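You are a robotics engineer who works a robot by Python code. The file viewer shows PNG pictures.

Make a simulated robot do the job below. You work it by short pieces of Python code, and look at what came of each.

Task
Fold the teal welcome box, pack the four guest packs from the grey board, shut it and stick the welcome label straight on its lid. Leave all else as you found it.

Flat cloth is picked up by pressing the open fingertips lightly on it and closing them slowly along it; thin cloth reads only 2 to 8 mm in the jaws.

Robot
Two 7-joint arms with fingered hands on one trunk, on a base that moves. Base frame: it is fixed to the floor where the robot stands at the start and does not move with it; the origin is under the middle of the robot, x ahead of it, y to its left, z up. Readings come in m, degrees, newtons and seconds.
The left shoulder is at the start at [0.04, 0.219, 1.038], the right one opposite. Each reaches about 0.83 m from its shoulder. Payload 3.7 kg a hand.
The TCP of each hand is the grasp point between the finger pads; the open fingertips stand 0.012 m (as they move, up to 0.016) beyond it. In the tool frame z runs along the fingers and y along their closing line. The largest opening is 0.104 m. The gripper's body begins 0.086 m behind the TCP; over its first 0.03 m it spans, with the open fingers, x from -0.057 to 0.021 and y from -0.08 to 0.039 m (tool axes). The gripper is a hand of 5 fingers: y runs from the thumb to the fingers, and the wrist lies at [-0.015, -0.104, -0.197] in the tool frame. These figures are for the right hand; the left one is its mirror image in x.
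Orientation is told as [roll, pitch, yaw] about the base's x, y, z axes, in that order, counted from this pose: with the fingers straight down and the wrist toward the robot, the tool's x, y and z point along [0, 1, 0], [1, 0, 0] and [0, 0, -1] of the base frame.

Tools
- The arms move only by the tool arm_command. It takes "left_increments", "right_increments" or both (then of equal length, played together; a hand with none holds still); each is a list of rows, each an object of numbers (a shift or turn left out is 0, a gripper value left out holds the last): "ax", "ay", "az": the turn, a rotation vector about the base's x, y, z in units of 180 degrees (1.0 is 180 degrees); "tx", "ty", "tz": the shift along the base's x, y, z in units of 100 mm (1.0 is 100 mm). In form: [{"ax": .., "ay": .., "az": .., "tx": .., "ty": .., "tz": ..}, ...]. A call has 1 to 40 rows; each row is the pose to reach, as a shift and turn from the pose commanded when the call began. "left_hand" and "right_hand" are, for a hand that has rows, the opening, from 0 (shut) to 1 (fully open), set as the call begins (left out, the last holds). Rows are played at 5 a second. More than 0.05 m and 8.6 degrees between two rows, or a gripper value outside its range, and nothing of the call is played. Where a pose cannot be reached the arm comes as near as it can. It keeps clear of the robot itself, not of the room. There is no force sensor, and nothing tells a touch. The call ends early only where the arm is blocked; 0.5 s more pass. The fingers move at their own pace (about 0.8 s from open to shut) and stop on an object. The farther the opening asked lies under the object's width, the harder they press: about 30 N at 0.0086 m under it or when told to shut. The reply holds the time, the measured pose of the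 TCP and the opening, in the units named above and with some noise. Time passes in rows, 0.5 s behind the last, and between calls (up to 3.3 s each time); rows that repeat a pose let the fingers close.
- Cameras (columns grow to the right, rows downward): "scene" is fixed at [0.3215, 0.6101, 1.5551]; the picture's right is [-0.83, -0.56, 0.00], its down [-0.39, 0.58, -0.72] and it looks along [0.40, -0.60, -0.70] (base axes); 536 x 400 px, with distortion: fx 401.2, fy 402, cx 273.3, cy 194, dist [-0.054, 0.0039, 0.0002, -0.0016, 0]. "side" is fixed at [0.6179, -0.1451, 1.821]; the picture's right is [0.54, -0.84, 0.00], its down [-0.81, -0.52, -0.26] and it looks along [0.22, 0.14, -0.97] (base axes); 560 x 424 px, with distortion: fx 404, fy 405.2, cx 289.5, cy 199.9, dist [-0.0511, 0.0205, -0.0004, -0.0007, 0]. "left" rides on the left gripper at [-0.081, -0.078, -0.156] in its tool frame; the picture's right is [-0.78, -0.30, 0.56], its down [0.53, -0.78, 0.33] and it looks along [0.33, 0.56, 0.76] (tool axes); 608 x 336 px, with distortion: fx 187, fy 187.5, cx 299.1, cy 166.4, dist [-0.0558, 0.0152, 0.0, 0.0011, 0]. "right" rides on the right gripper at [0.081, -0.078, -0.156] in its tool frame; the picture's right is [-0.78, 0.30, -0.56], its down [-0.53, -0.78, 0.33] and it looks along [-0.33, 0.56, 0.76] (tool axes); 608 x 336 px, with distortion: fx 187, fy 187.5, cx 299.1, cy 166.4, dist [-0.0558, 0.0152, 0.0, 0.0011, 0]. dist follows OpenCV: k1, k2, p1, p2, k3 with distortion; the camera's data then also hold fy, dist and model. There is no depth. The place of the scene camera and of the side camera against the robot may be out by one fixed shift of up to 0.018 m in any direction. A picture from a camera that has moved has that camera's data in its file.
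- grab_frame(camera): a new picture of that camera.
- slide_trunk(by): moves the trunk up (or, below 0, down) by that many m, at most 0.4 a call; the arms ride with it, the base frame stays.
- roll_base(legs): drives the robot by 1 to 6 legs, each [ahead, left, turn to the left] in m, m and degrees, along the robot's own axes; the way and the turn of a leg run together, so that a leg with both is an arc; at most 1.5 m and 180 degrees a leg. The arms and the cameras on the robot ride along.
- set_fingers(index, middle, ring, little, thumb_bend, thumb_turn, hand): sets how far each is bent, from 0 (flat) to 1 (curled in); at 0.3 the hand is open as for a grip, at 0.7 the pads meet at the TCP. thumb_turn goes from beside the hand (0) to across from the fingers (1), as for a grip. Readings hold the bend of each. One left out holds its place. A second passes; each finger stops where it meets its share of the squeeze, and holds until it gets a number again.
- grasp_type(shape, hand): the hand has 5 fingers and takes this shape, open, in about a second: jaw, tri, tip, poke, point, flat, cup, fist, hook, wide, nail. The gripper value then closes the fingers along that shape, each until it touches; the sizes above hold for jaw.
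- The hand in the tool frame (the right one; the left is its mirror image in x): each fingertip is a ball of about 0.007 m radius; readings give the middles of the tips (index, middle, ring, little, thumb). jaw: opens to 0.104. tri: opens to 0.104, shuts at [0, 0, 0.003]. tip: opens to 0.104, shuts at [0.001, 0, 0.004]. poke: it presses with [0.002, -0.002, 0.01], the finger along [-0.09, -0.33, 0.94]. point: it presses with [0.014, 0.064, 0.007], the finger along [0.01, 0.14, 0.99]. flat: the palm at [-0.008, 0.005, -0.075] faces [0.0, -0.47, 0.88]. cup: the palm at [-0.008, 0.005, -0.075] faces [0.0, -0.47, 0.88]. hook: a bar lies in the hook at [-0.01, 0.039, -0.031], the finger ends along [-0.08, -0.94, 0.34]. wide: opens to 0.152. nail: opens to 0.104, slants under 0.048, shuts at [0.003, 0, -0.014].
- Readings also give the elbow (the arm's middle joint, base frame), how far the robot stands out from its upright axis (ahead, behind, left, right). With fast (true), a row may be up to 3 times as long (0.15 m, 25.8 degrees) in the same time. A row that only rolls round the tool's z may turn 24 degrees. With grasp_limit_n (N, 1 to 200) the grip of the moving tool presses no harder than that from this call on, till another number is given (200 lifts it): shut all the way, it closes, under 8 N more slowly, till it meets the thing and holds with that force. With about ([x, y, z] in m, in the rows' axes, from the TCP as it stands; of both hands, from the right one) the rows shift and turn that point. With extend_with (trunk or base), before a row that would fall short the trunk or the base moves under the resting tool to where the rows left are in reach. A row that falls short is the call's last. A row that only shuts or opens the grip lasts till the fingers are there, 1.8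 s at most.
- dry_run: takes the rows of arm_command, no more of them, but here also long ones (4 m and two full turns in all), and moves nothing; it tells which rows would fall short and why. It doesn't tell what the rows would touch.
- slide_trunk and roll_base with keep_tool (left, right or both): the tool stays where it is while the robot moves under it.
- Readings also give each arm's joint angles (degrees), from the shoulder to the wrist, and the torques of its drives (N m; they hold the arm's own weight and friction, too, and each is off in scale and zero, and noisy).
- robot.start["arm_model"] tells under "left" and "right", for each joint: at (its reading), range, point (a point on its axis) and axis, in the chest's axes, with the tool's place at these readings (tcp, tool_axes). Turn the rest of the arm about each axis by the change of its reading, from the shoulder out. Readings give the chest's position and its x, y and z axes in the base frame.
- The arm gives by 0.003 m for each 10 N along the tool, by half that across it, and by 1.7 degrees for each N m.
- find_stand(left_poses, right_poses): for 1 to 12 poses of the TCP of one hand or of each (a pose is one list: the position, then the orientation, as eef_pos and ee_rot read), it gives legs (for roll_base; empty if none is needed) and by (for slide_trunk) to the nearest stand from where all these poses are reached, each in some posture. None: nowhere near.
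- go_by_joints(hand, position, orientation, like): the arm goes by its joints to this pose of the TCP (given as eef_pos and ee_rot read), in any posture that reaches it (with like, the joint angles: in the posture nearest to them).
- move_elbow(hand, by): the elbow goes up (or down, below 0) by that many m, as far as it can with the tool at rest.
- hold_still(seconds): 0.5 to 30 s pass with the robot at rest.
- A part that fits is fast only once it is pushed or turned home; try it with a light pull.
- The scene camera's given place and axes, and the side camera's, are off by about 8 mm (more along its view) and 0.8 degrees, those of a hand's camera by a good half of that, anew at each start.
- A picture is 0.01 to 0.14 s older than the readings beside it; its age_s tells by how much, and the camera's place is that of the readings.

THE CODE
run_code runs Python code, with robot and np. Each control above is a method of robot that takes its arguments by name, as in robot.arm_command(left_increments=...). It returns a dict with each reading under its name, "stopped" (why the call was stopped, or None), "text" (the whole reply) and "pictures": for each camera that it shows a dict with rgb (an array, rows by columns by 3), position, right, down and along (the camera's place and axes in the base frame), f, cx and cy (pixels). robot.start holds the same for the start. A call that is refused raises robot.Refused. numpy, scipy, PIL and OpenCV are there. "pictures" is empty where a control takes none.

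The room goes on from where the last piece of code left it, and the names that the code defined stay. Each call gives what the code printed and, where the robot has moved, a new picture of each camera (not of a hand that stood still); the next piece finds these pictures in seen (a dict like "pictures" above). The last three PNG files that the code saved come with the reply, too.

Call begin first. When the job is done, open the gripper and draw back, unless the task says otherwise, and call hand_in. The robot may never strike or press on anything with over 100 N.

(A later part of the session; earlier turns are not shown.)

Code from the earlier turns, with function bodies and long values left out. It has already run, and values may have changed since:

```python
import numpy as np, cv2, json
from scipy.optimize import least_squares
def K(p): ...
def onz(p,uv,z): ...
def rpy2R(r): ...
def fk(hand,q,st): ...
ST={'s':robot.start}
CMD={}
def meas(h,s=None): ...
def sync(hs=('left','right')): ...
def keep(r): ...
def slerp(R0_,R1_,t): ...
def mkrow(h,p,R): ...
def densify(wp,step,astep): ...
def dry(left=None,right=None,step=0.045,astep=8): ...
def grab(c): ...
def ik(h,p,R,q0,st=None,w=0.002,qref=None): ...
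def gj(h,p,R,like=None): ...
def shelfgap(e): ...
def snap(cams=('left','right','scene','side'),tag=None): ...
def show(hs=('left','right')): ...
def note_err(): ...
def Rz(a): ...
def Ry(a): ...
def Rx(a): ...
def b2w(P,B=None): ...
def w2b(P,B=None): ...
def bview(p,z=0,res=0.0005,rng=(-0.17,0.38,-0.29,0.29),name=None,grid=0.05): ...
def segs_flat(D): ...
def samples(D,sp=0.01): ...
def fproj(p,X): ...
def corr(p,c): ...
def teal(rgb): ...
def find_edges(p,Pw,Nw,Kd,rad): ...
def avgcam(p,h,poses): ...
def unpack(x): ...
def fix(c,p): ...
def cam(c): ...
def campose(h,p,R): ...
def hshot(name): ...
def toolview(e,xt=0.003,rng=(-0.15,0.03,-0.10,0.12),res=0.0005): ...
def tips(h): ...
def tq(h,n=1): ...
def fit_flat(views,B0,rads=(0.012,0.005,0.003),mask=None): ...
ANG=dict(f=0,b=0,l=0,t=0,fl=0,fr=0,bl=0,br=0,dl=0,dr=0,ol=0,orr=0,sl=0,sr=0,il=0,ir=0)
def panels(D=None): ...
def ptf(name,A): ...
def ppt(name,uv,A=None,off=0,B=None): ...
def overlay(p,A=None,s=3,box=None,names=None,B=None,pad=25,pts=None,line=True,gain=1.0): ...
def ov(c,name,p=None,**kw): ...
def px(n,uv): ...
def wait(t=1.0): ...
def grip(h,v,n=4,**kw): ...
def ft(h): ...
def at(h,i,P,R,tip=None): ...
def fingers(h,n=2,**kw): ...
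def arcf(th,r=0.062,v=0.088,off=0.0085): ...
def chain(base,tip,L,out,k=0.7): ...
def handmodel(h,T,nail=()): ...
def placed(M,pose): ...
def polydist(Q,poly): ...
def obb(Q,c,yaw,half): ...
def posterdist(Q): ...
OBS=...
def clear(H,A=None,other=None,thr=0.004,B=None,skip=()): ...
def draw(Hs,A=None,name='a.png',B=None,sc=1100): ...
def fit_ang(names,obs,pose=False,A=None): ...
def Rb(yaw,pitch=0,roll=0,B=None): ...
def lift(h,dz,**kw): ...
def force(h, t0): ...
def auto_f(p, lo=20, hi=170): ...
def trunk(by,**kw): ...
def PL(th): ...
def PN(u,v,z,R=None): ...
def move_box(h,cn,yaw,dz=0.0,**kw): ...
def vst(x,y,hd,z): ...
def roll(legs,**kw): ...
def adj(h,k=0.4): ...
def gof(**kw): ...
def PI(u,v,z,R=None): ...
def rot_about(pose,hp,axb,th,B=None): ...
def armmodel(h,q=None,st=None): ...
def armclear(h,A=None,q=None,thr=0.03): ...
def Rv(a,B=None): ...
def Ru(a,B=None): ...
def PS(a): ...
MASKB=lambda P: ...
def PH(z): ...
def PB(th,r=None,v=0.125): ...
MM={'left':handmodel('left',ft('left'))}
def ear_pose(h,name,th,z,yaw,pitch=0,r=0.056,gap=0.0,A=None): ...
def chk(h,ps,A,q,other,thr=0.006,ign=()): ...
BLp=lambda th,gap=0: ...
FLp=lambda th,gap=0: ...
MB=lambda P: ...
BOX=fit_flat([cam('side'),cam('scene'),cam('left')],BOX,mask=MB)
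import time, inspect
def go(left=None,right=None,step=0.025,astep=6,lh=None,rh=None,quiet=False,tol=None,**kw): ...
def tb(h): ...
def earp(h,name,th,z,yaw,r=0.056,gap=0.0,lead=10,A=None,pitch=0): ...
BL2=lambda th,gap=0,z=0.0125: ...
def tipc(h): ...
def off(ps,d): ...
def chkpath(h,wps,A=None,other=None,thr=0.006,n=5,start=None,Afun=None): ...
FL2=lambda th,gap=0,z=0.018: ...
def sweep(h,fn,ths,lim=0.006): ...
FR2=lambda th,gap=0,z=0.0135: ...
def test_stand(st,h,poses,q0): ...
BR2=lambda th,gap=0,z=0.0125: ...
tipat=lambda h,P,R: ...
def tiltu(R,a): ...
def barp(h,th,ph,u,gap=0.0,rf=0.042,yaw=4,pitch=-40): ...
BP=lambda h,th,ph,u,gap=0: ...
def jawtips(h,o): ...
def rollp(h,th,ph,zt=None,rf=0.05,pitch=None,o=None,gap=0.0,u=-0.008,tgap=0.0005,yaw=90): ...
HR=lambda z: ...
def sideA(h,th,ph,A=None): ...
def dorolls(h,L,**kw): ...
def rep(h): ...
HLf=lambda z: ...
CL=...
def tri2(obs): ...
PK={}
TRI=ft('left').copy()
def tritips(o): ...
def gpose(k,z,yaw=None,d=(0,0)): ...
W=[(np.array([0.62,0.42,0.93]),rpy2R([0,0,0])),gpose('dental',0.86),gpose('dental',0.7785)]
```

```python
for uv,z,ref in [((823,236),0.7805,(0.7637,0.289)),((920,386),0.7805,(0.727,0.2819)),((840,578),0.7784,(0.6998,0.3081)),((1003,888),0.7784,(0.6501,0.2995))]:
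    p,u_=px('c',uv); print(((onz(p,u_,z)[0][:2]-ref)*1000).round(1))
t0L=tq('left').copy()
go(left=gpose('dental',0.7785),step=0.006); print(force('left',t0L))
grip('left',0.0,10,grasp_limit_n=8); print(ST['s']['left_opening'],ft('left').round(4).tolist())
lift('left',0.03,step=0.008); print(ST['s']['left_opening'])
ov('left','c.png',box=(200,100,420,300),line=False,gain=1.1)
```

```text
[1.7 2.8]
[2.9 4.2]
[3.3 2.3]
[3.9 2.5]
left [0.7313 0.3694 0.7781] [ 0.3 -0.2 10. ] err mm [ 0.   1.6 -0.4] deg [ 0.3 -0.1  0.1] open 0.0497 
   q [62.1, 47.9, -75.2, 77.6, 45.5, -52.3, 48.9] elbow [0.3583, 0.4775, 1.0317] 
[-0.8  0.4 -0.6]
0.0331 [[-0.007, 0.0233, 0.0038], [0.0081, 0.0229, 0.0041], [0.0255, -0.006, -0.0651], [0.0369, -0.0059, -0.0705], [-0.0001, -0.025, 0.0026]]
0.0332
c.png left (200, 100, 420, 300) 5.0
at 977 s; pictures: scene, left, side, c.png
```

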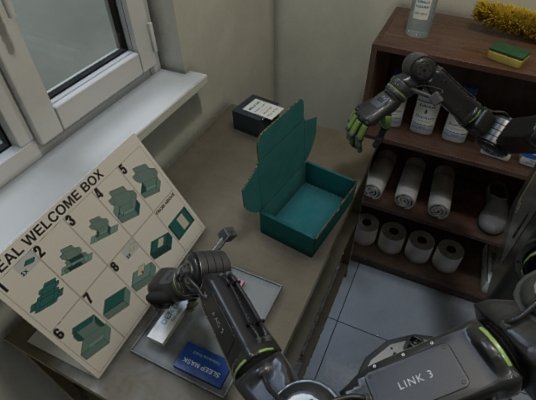

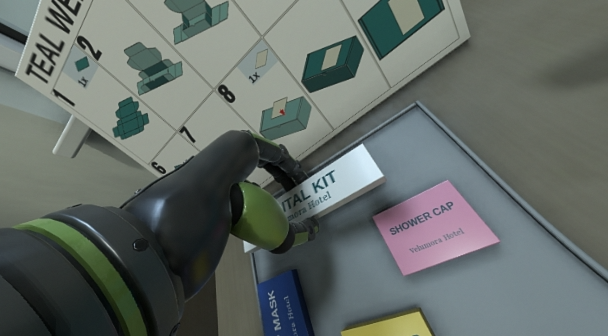

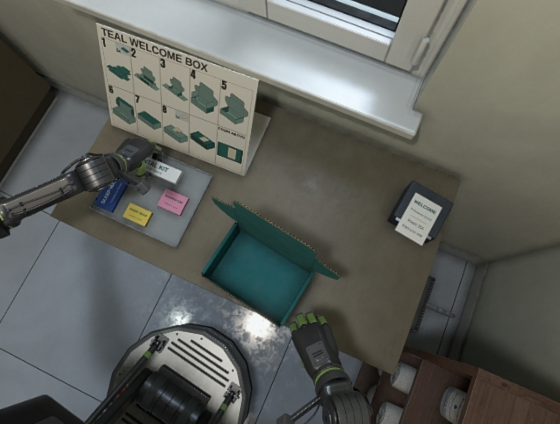

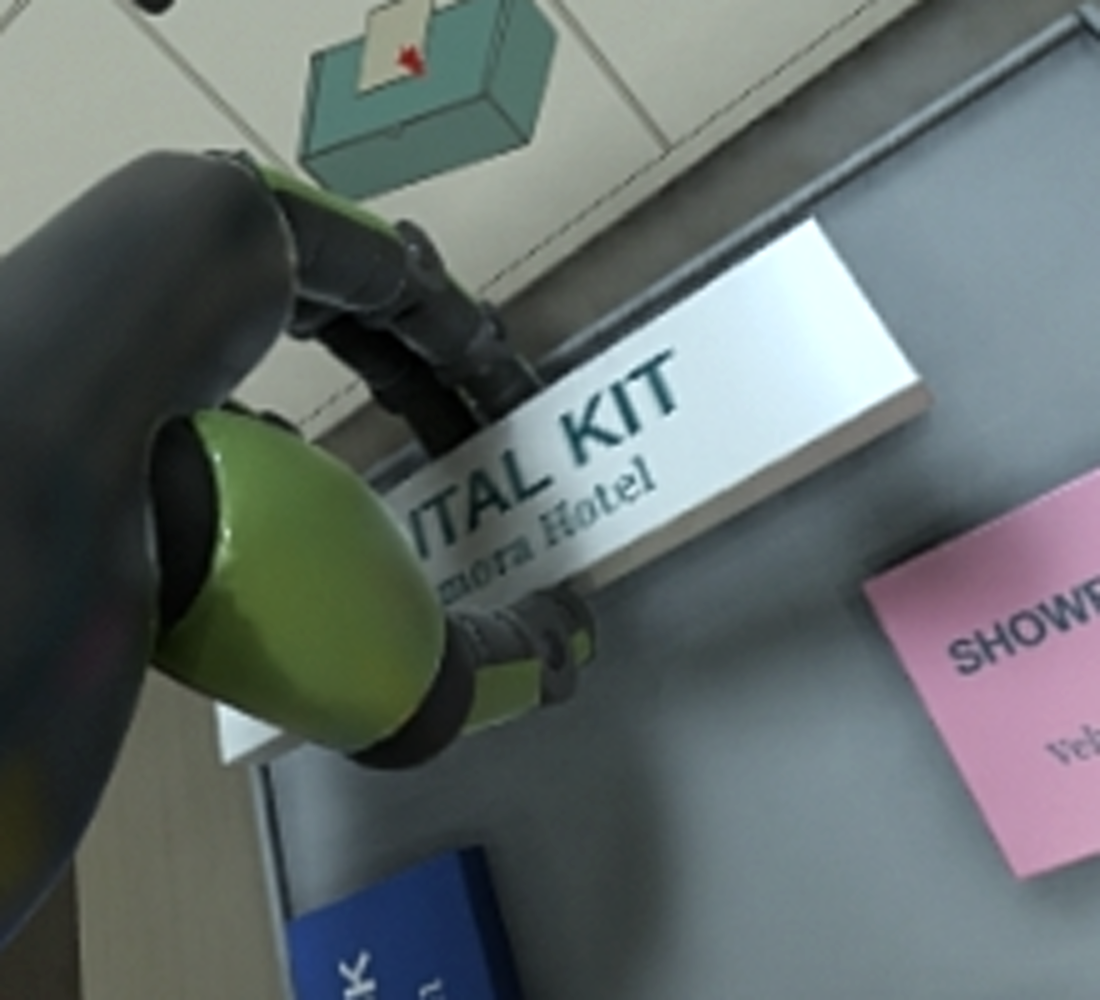

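```python
gof(left=[(np.array([0.70,0.36,0.87]),CMD['left'][1]),(np.array([0.61,0.22,0.905]),Rb(3)),(b2w([-0.02,0.06,0.135]),Rb(0)),(b2w([0.0,0.0,0.11]),Rb(0))],step=0.02)
print(ST['s']['left_opening'])
def packpts(h,k,dz=0.0025):
    p,R=meas(h); a,b=PK[k]['lv']/2,PK[k]['lu']/2
    return p+np.array([[a,b,-dz],[-a,b,-dz],[-a,-b,-dz],[a,-b,-dz]])@R.T
ov('side','b.png',pts=packpts('left','dental')); ov('right','c.png',pts=packpts('left','dental'))
```

```text
left [ 0.6475 -0.0298  0.8734] [-0.3  0.1  1.5] err mm [-0.5  1.8 -1. ] deg [-0.3  0.1  0. ] open 0.0326 
   q [73.5, 5.2, -81.4, 87.8, 36.8, -89.0, 79.0] elbow [0.4672, 0.2672, 1.045] 
0.0326
b.png side (175, 171, 365, 352) 5.5
c.png right (198, 0, 472, 218) 4.4
at 983 s; pictures: scene, left, side, b.png, c.png
```

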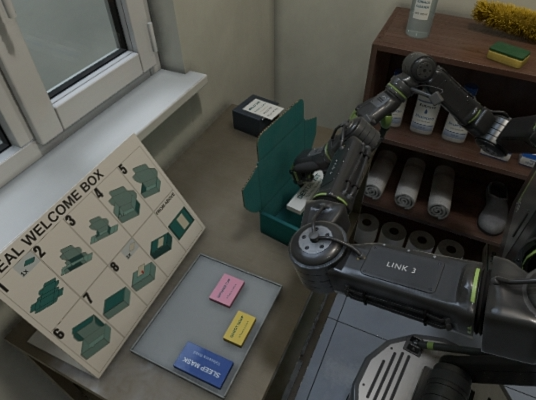

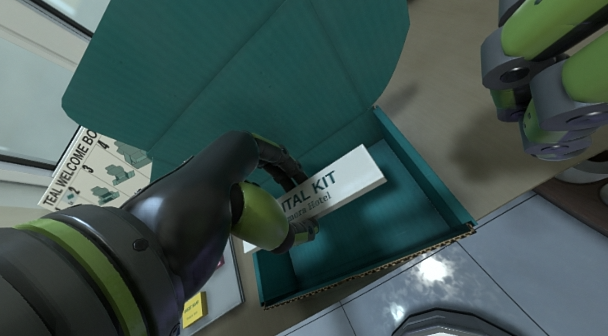

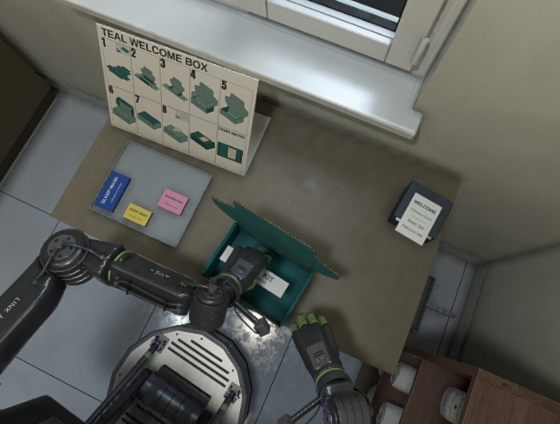

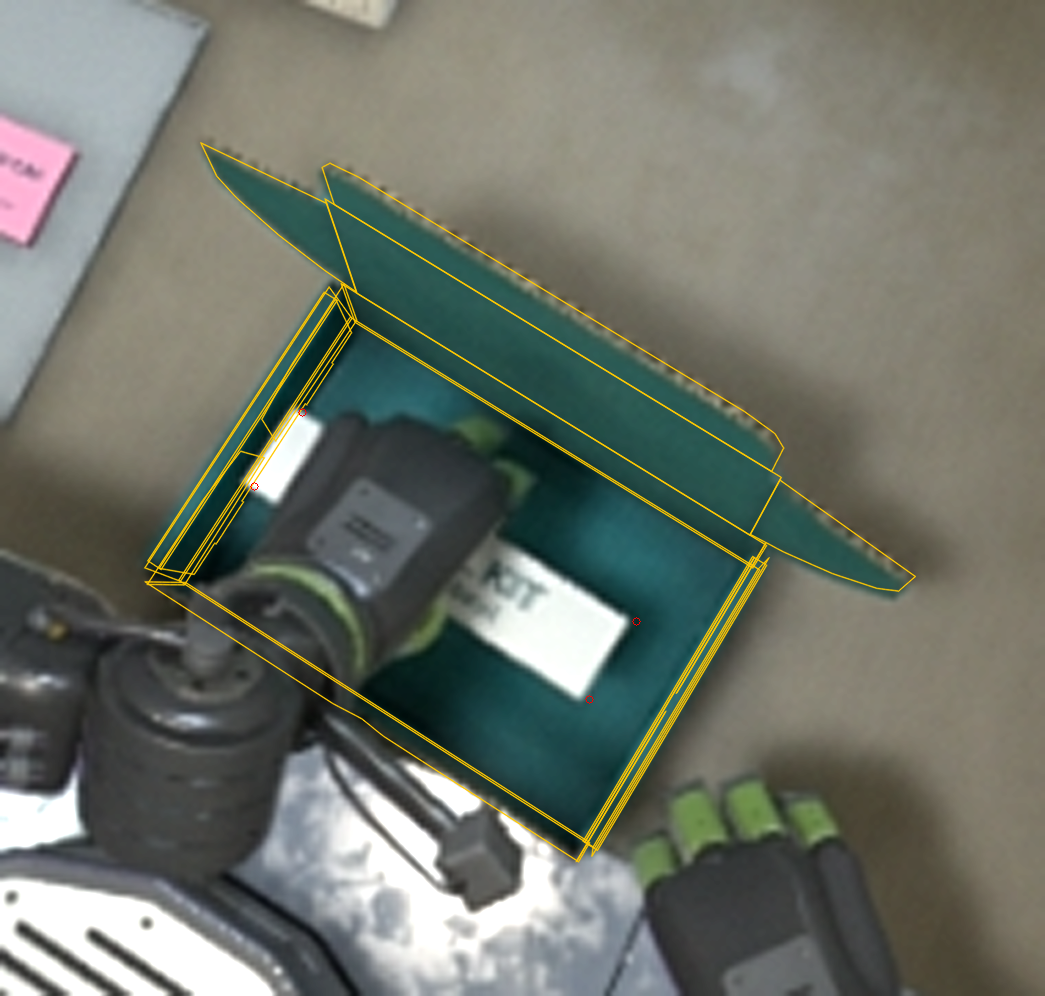

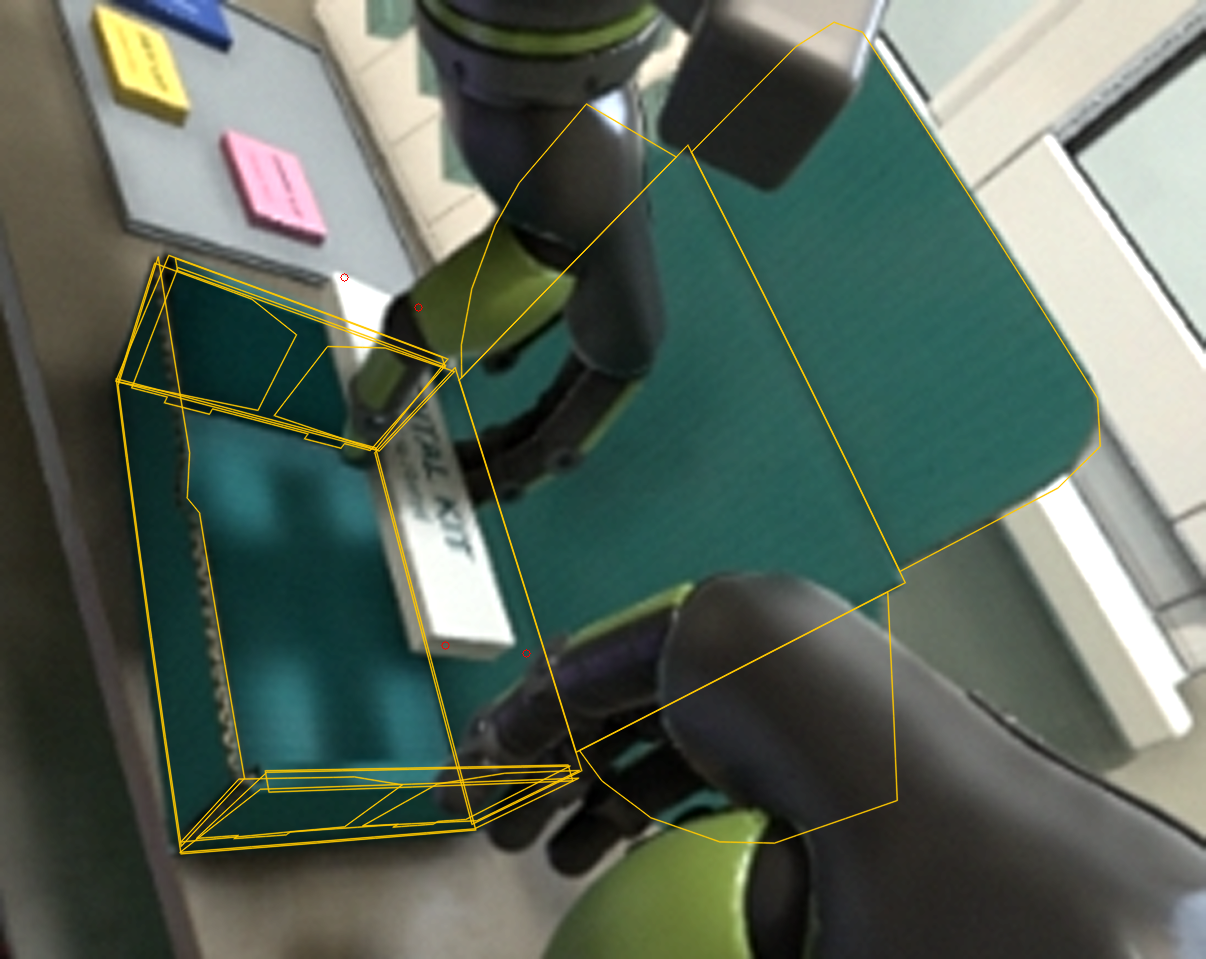

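```python
gof(right=(b2w([-0.11,-0.27,0.15]),Rb(35,-10)),quiet=True)
gof(left=(b2w([0.003,-0.002,0.03]),Rb(0)),step=0.015,quiet=True); t0L=tq('left').copy()
for z in (0.018,0.0145,0.0125):
    go(left=(b2w([0.003,-0.002,z]),Rb(0)),step=0.005,quiet=True); print(z,force('left',t0L),w2b(meas('left')[0]).round(4))
grip('left',0.46,5); go(left=(b2w([0.002,-0.002,0.045]),Rb(0)),step=0.01,quiet=True); adj('left')
ov('side','b.png'); ov('left','c.png',box=(200,60,520,330),line=False)
```

```text
0.018 [ 0.2 -0.3  0.2] [ 0.003  -0.0018  0.0181]
0.0145 [ 0.  -0.3 -0.4] [ 0.0036 -0.0013  0.0154]
0.0125 [-0.2 -0.4 -0.2] [ 0.0027 -0.0035  0.013 ]
b.png side (175, 171, 365, 352) 5.5
c.png left (200, 60, 520, 330) 3.7
at 992 s; pictures: scene, right, left, side, b.png, c.png
```

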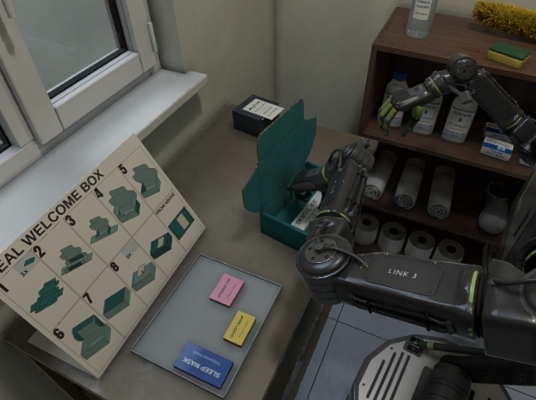

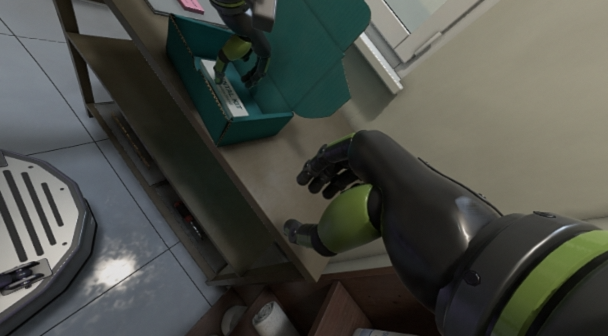

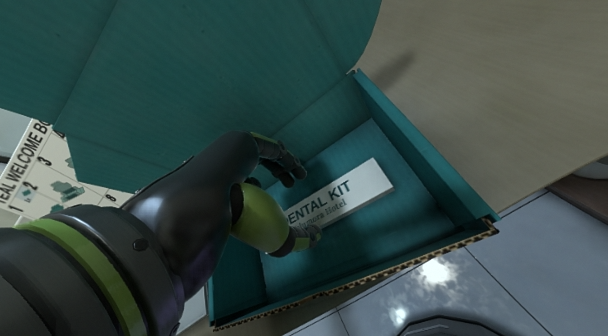

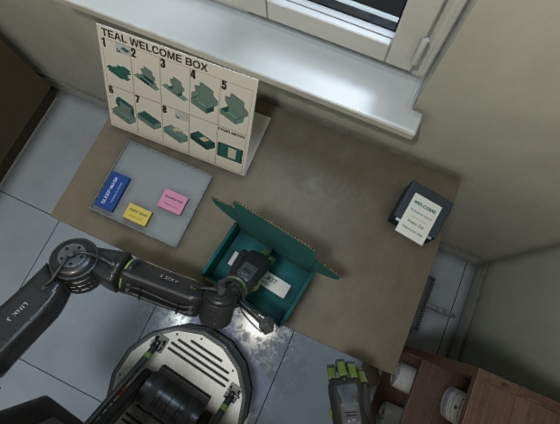

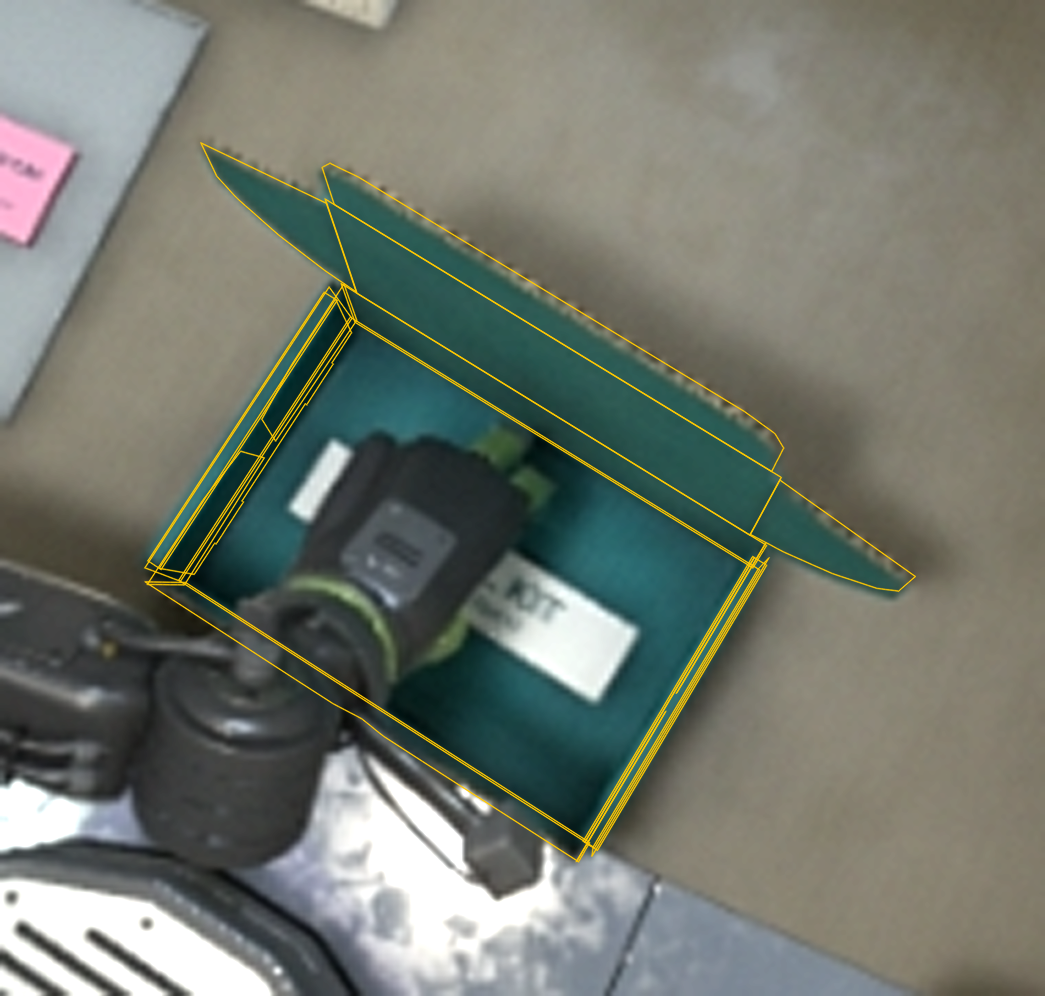

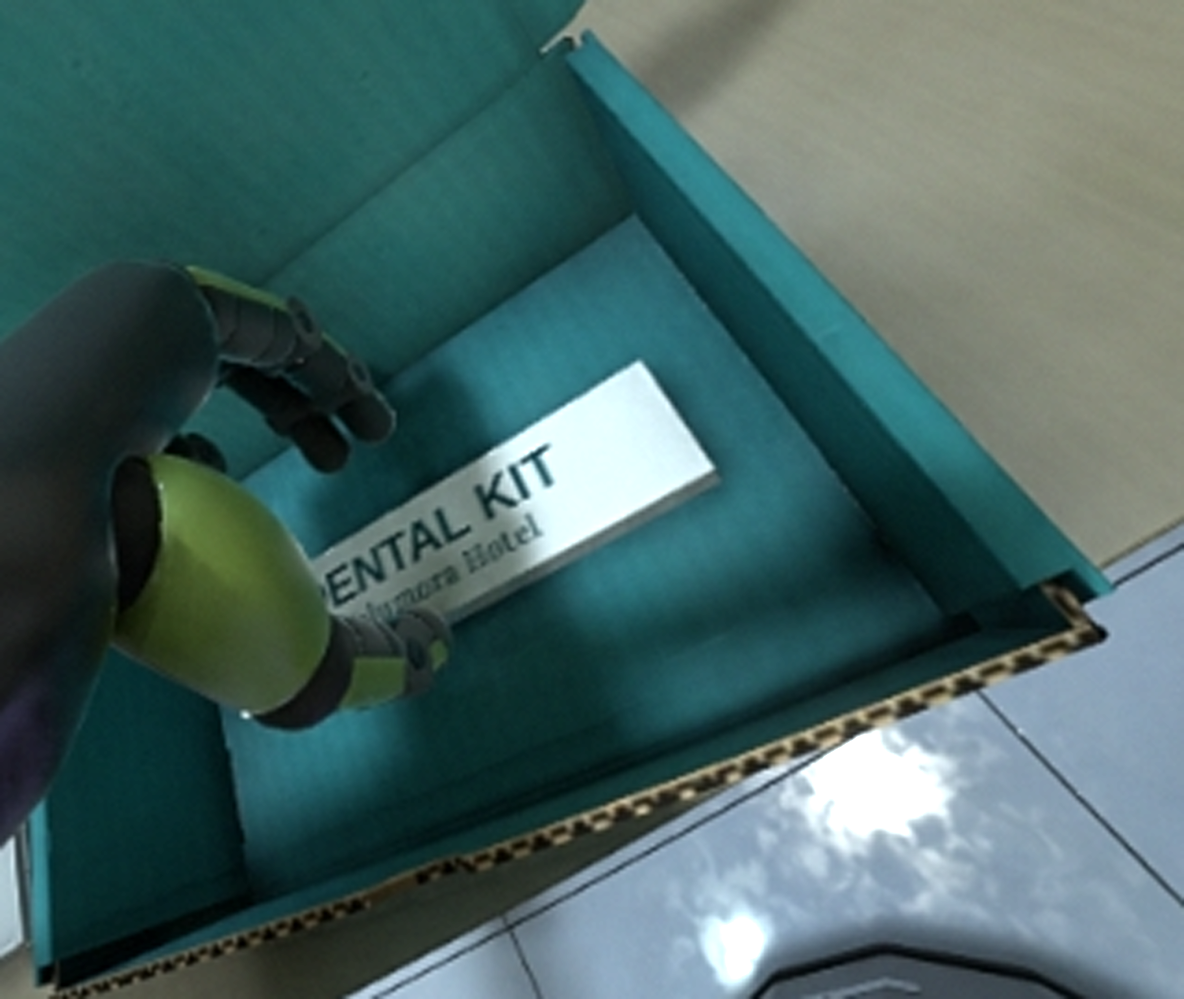

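```python
grip('left',0.07,5); Tt=ft('left'); tipm=(Tt[0]+Tt[1])/2; print(Tt.round(4))
def pushp(u,z=0.0125,v=0.0): R=Rb(0,-12); return (b2w([u,v,z])-R@tipm,R)
MM['left']=handmodel('left',Tt)
for u in (-0.032,0.024): print(chk('left',pushp(u),ANG,np.array(ST['s']['left_joint angles']),None,thr=0.012))
gof(left=[pushp(-0.032,0.04),pushp(-0.032)],step=0.01,quiet=True)
go(left=pushp(0.015),step=0.005,quiet=True)
ov('side','b.png',pts=b2w([[0.068,0.083,0.016],[0.068,-0.083,0.016],[0.033,-0.083,0.016],[0.033,0.083,0.016]])); ov('left','c.png',box=(200,60,520,330),line=False)
```

```text
[[-0.0089  0.0103  0.0039]
 [ 0.0087  0.0111  0.0041]
 [ 0.025  -0.0065 -0.0561]
 [ 0.036  -0.0072 -0.0626]
 [ 0.0002 -0.0113  0.0033]]
(array([ 61.3892,   5.7295, -94.197 ,  94.1548,  11.9145, -87.6074,  93.8447]), {'idxT:base': 5.5, 'midT:base': 5.5, 'thT:base': 1.6, 'litT:f': 7.9, 'rng2:f': 9.4, 'rngT:f': 9.4, 'th1:f': -7.9, 'th2:f': -9.2, 'thT:f': -1.3, 'idxT:table': 7.7, 'midT:table': 7.7, 'thT:table': 3.8}, (np.float64(0.0), ''))
(array([ 63.5339,   4.2591, -92.0226,  82.9998,  14.6337, -78.6204,  89.2131]), {'idxT:base': 5.5, 'midT:base': 5.5, 'thT:base': 1.6, 'idxT:table': 7.7, 'midT:table': 7.7, 'thT:table': 3.8}, (np.float64(0.0), ''))
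b.png side (175, 171, 365, 352) 5.5
c.png left (200, 60, 520, 330) 3.7
at 998 s; pictures: scene, left, side, b.png, c.png
```

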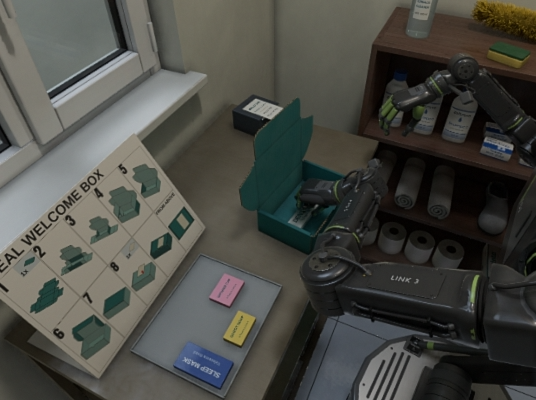

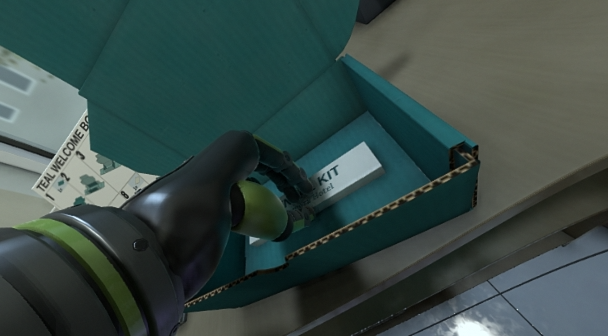

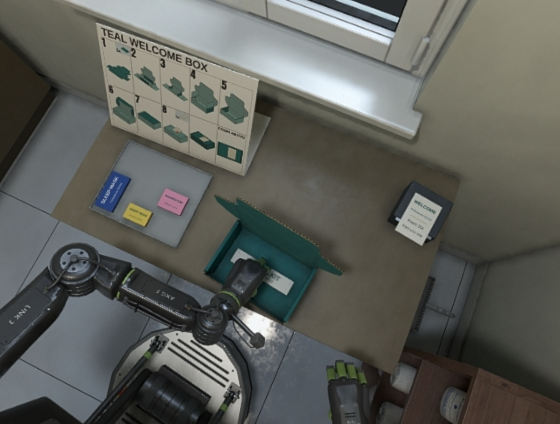

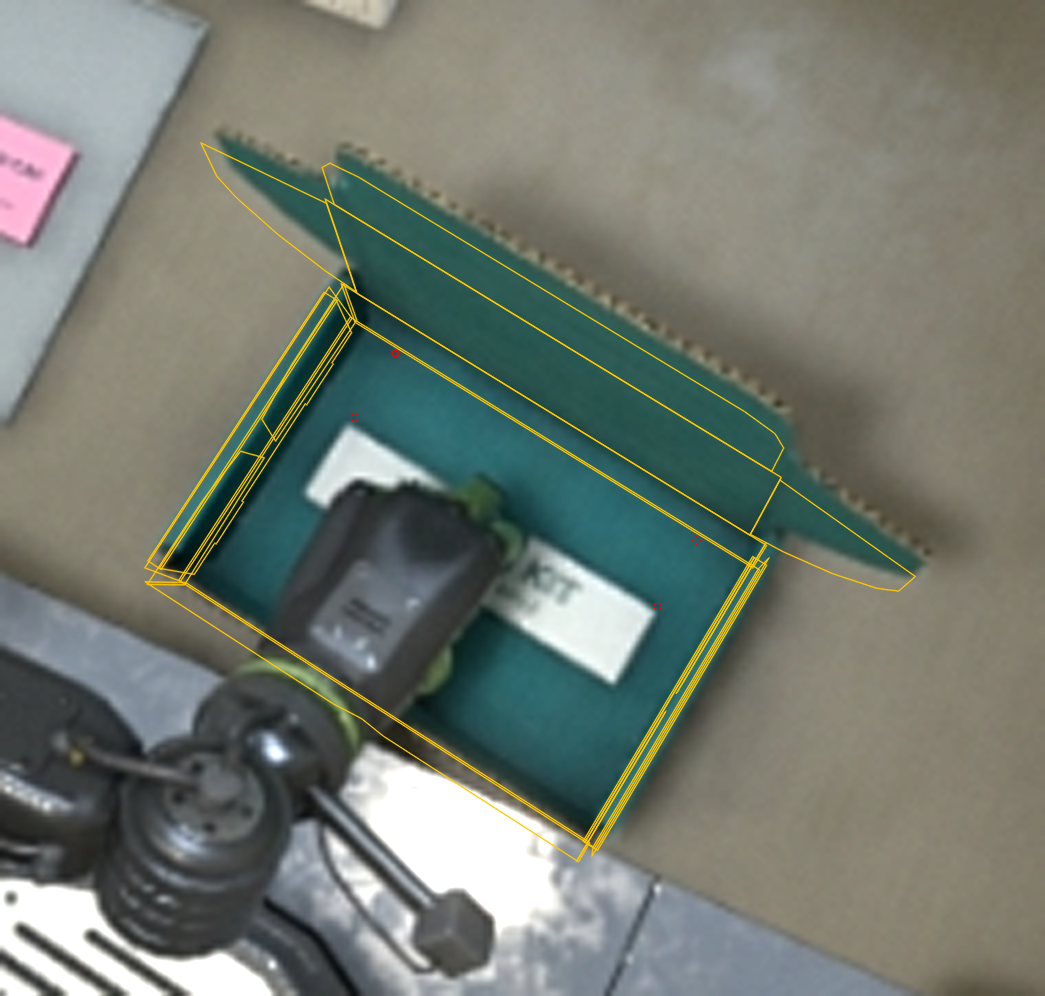

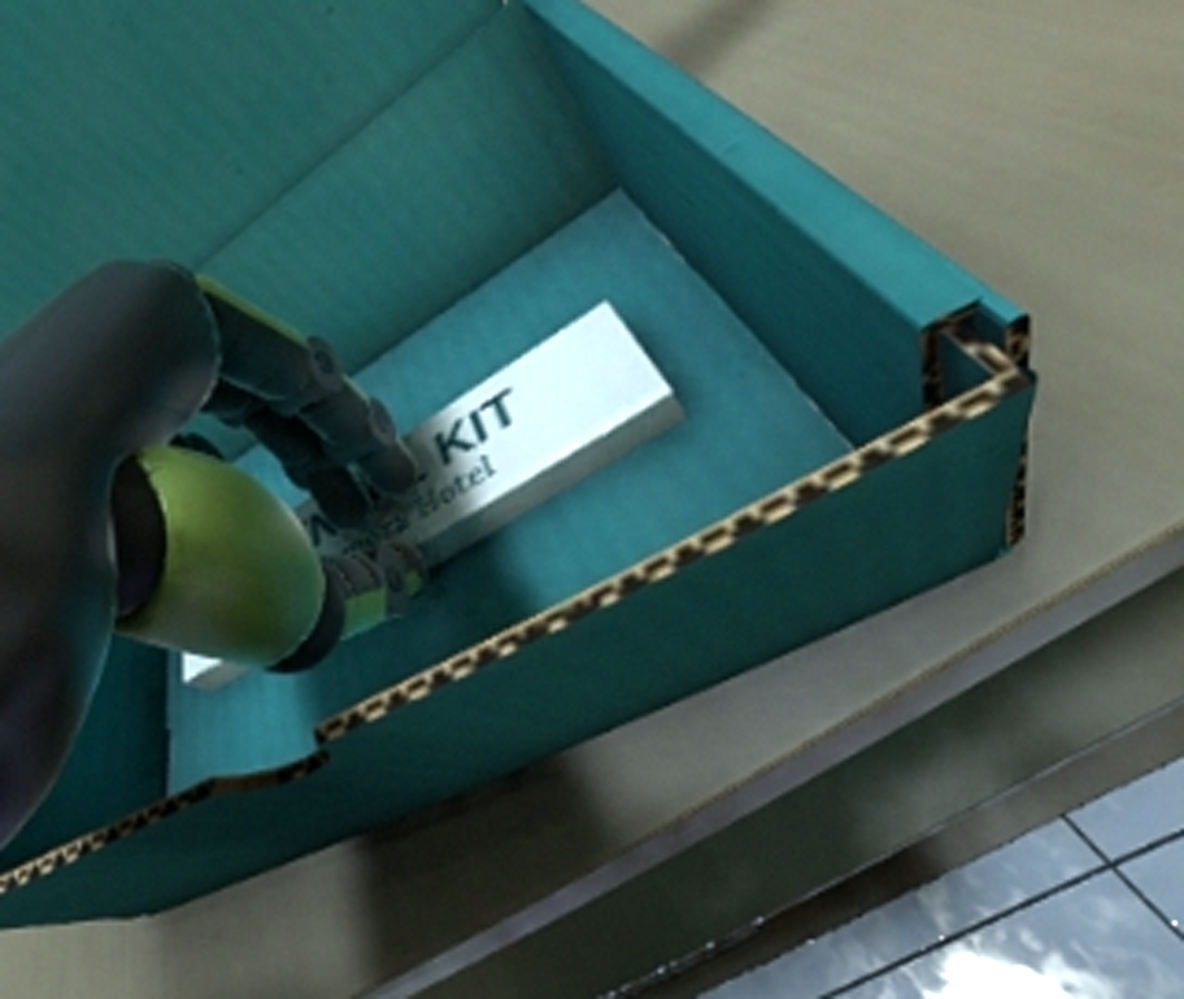

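```python
print(force('left',t0L),tb('left').round(4))
go(left=off(CMD['left'],[0,0,0.035]),step=0.008,quiet=True); gof(left=[(b2w([0.005,0.0,0.11]),Rb(0,-5)),(b2w([-0.06,0.16,0.16]),Rb(-20,-5))],quiet=True)
Bg=dict(BOX,c=BOX['c']+[0.011,-0.001],yaw=2.0)
ov('side','b.png',B=Bg); ov('scene','a.png',B=Bg); ov('left','c.png',B=Bg)
```

```text
[  4.7   0.5 -16.4] [[ 0.0137 -0.0124  0.0185]
 [ 0.0106  0.0061  0.0186]
 [-0.0191  0.0223  0.0734]
 [-0.0219  0.0336  0.0791]
 [-0.0121 -0.0027  0.0132]]
b.png side (178, 168, 369, 348) 5.6
a.png scene (213, 71, 378, 279) 4.8
c.png left (184, 0, 512, 231) 3.7
at 1002 s; pictures: scene, left, side, b.png, a.png, c.png
```

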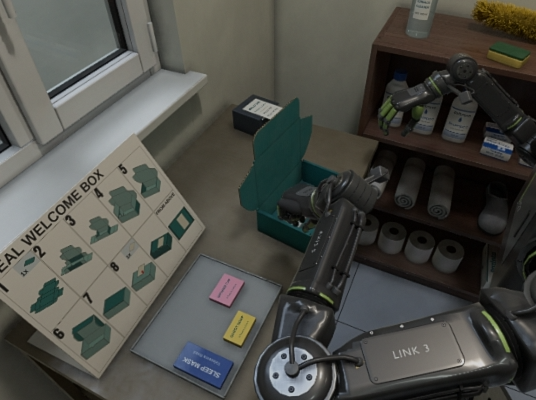

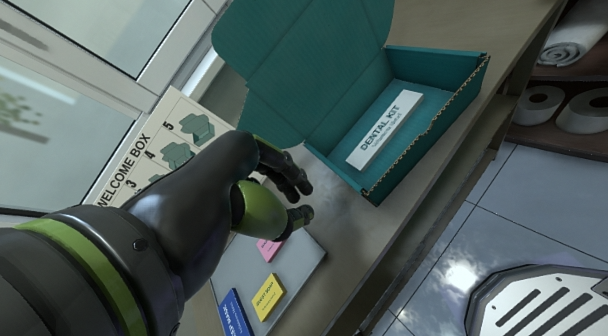

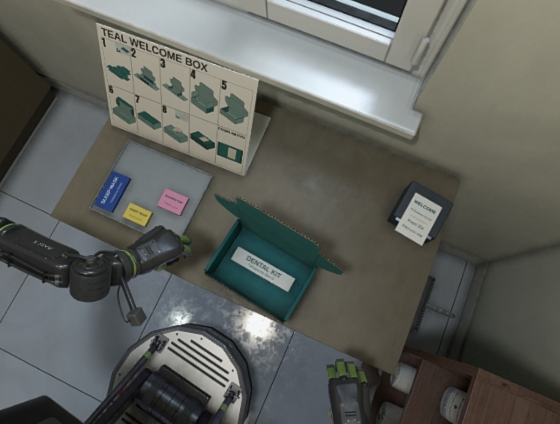

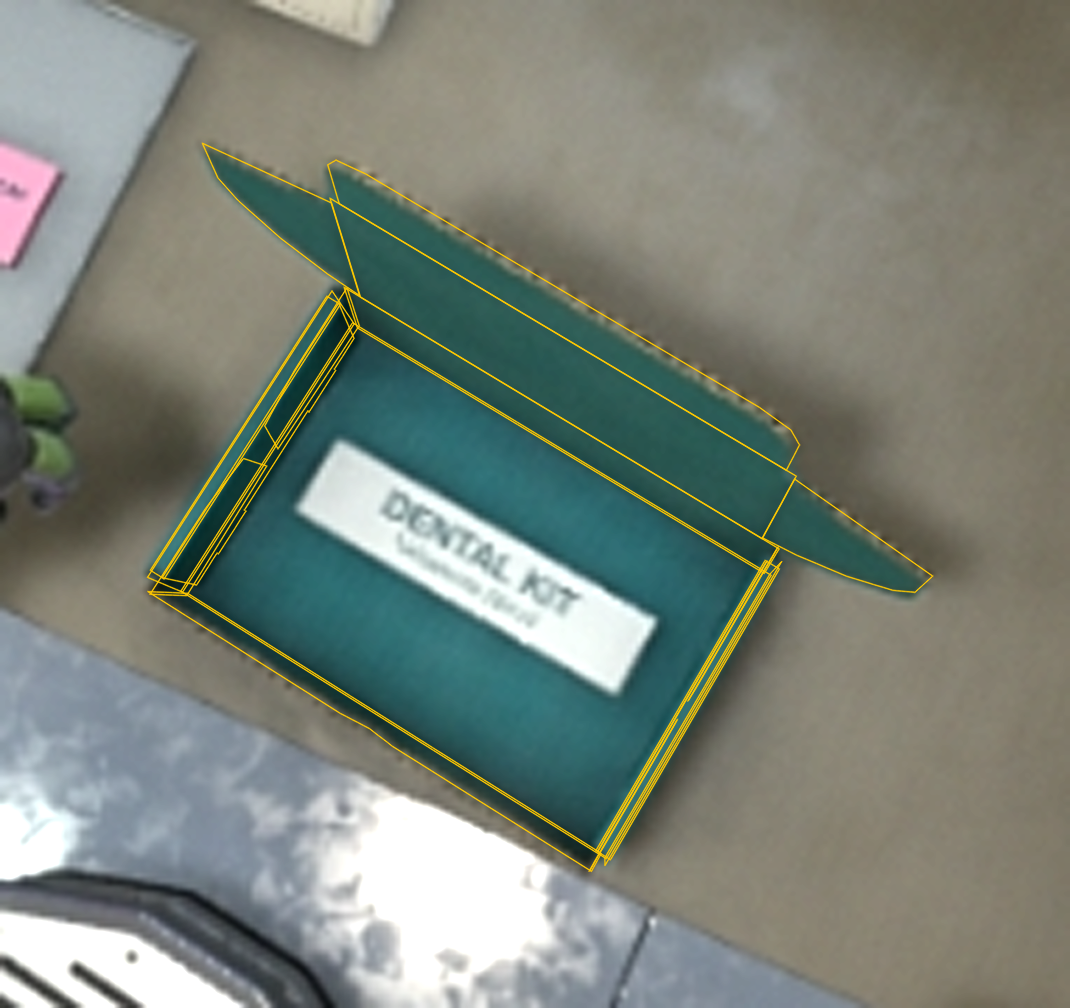

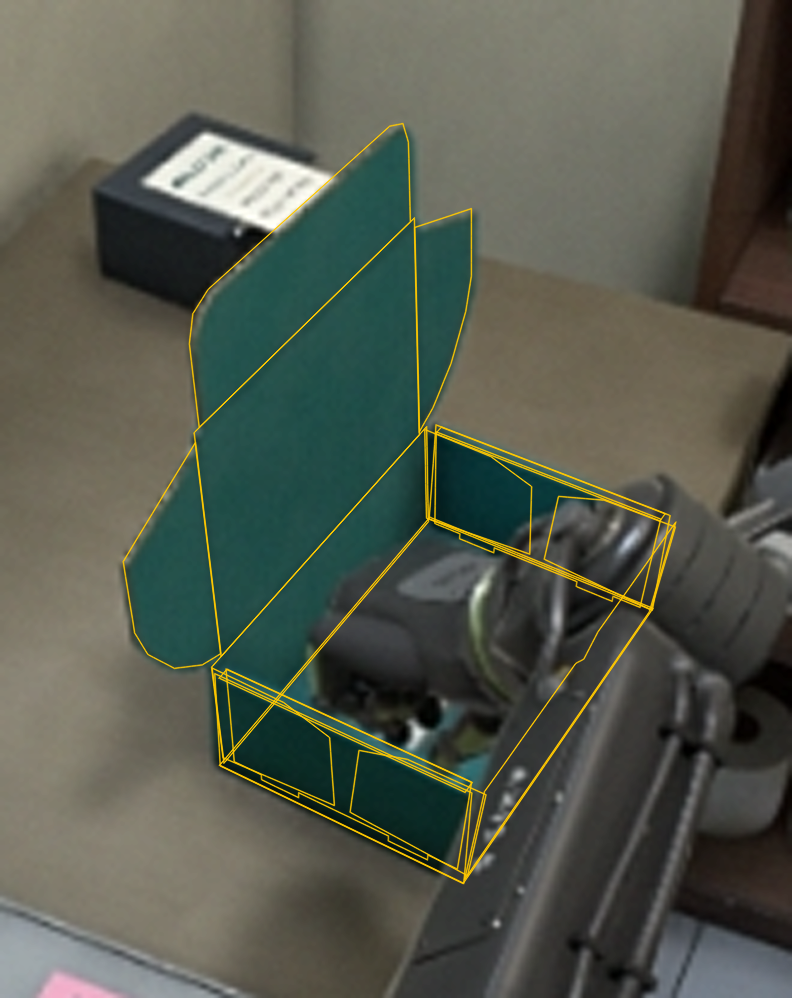

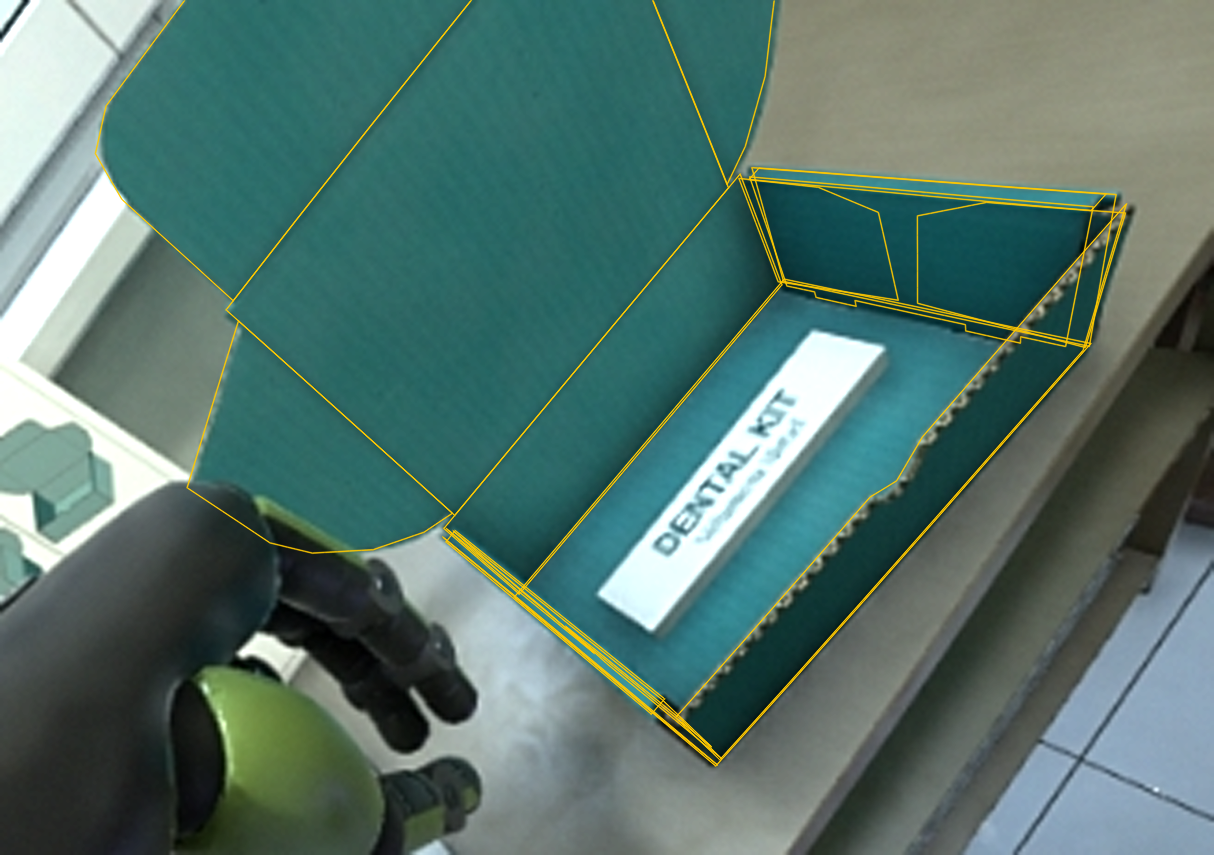

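```python
BOX.update(c=Bg['c'],yaw=2.0); ANG['f']=86
X=w2b(np.array([onz(*px('b',uv),BOX['z']+0.016)[0] for uv in [(340,437),(659,619),(616,697),(295,511)]])); print(X.round(4),X.mean(0).round(4))
Tt=tritips(0.8); MM['left']=handmodel('left',Tt); tipm=(Tt[1]+Tt[4])/2; yw=-90-np.degrees(np.arctan2(Tt[1,0]-Tt[4,0],Tt[1,1]-Tt[4,1])); print(yw)
def pushp(u,tl,z=0.0115,v=0.0): R=tiltu(Rb(yw),-tl); return (b2w([u,v,z])-R@tipm,R)
q=np.array([64,5,-80,70,80,-55,-20.])
for u,tl in [(-0.029,3),(-0.022,5),(0.0,10),(0.015,15),(0.026,19)]:
    ps=pushp(u,tl); q,c_,e=chk('left',ps,ANG,q,None,thr=0.01); print(u,tl,np.round(q),c_,e,w2b(ps[0]+Tt[[0,1,4]]@ps[1].T).round(4).tolist())
```

```text
[[ 0.0236  0.0868  0.016 ]
 [ 0.0286 -0.081   0.016 ]
 [-0.0108 -0.0822  0.016 ]
 [-0.0155  0.0861  0.016 ]] [0.0064 0.0024 0.016 ]
-95.34852086728675
-0.029 3 [ 64.  10. -76.  67.  87. -59. -49.] {'idxT:base': 3.8, 'midT:base': 4.0, 'thT:base': 5.0, 'idxT:table': 6.0, 'midT:table': 6.2, 'thT:table': 7.2} (np.float64(0.0), '') [[-0.0454, -0.0473, 0.0108], [-0.029, -0.0488, 0.011], [-0.029, 0.0488, 0.012]]
-0.022 5 [ 64.  10. -77.  67.  86. -57. -49.] {'idxT:base': 3.2, 'midT:base': 4.0, 'thT:base': 5.0, 'idxT:table': 5.4, 'midT:table': 6.2, 'thT:table': 7.2} (np.float64(0.0), '') [[-0.0384, -0.0473, 0.0102], [-0.022, -0.0488, 0.011], [-0.022, 0.0488, 0.012]]
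0.0 10 [ 64.   9. -77.  65.  84. -54. -51.] {'idxT:base': 1.8, 'midT:base': 4.0, 'thT:base': 5.0, 'idxT:table': 4.0, 'midT:table': 6.2, 'thT:table': 7.2} (np.float64(0.0), '') [[-0.0162, -0.0473, 0.0088], [0.0001, -0.0488, 0.011], [-0.0001, 0.0488, 0.012]]
0.015 15 [ 64.  10. -78.  66.  80. -51. -52.] {'idxT:base': 0.4, 'midT:base': 4.0, 'thT:base': 5.0, 'idxT:table': 2.6, 'midT:table': 6.2, 'thT:table': 7.2} (np.float64(0.0), '') [[-0.0009, -0.0473, 0.0074], [0.0151, -0.0488, 0.011], [0.0149, 0.0488, 0.012]]
0.026 19 [ 64.  10. -78.  66.  77. -48. -52.] {'idxT:base': -0.7, 'midT:base': 4.0, 'thT:base': 5.0, 'idxT:table': 1.5, 'midT:table': 6.2, 'thT:table': 7.2} (np.float64(0.0), '') [[0.0104, -0.0473, 0.0063], [0.0262, -0.0488, 0.011], [0.0258, 0.0488, 0.012]]
at 1002 s; pictures: none, as the robot has not moved
```

```python
PS=[pushp(-0.027,2,0.012),pushp(-0.015,4,0.012),pushp(0.005,8,0.0125),pushp(0.025,12,0.013)]
ok=True
for ps in PS:
    q,c_,e=chk('left',ps,ANG,q,None,thr=0.008); c_={k:v for k,v in c_.items() if 'table' not in k}; print(c_,e); ok&=min(c_.values())>1.5
assert ok
gof(left=[(b2w([-0.04,0.05,0.14]),Rb(-70)),off(PS[0],[0,0,0.10])],lh=0.8,quiet=True); gof(left=off(PS[0],[0,0,0.02]),step=0.015,quiet=True); go(left=PS[0],step=0.007,quiet=True)
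print(tb('left')[[0,1,4]].round(4))
go(left=PS[1:],step=0.004,quiet=True); print(tb('left')[[0,1,4]].round(4))
go(left=off(CMD['left'],[-0.012,0,0.004]),step=0.005,quiet=True); gof(left=[(b2w([-0.015,0.0,0.11]),Rb(-85)),(b2w([-0.06,0.17,0.15]),Rb(-30))],quiet=True)
ov('side','b.png',pts=b2w([[0.068,0.083,0.016],[0.068,-0.083,0.016],[0.033,-0.083,0.016],[0.033,0.083,0.016]]))
```

```text
{'idxT:base': 4.6, 'midT:base': 4.5, 'thT:base': 5.5} (np.float64(0.0), '')
{'idxT:base': 4.0, 'midT:base': 4.5, 'thT:base': 5.5} (np.float64(0.0), '')
{'idxT:base': 3.4, 'midT:base': 5.0, 'thT:base': 6.0} (np.float64(0.0), '')
{'idxT:base': 2.7, 'midT:base': 5.5, 'thT:base': 6.5} (np.float64(0.0), '')
[[-0.0445 -0.0457  0.0113]
 [-0.0262 -0.0476  0.0116]
 [-0.0267  0.0515  0.0129]]
[[ 0.0069 -0.0473  0.0076]
 [ 0.0248 -0.0491  0.0111]
 [ 0.0242  0.0499  0.0123]]
b.png side (178, 168, 369, 347) 5.6
at 1015 s; pictures: scene, left, side, b.png
```

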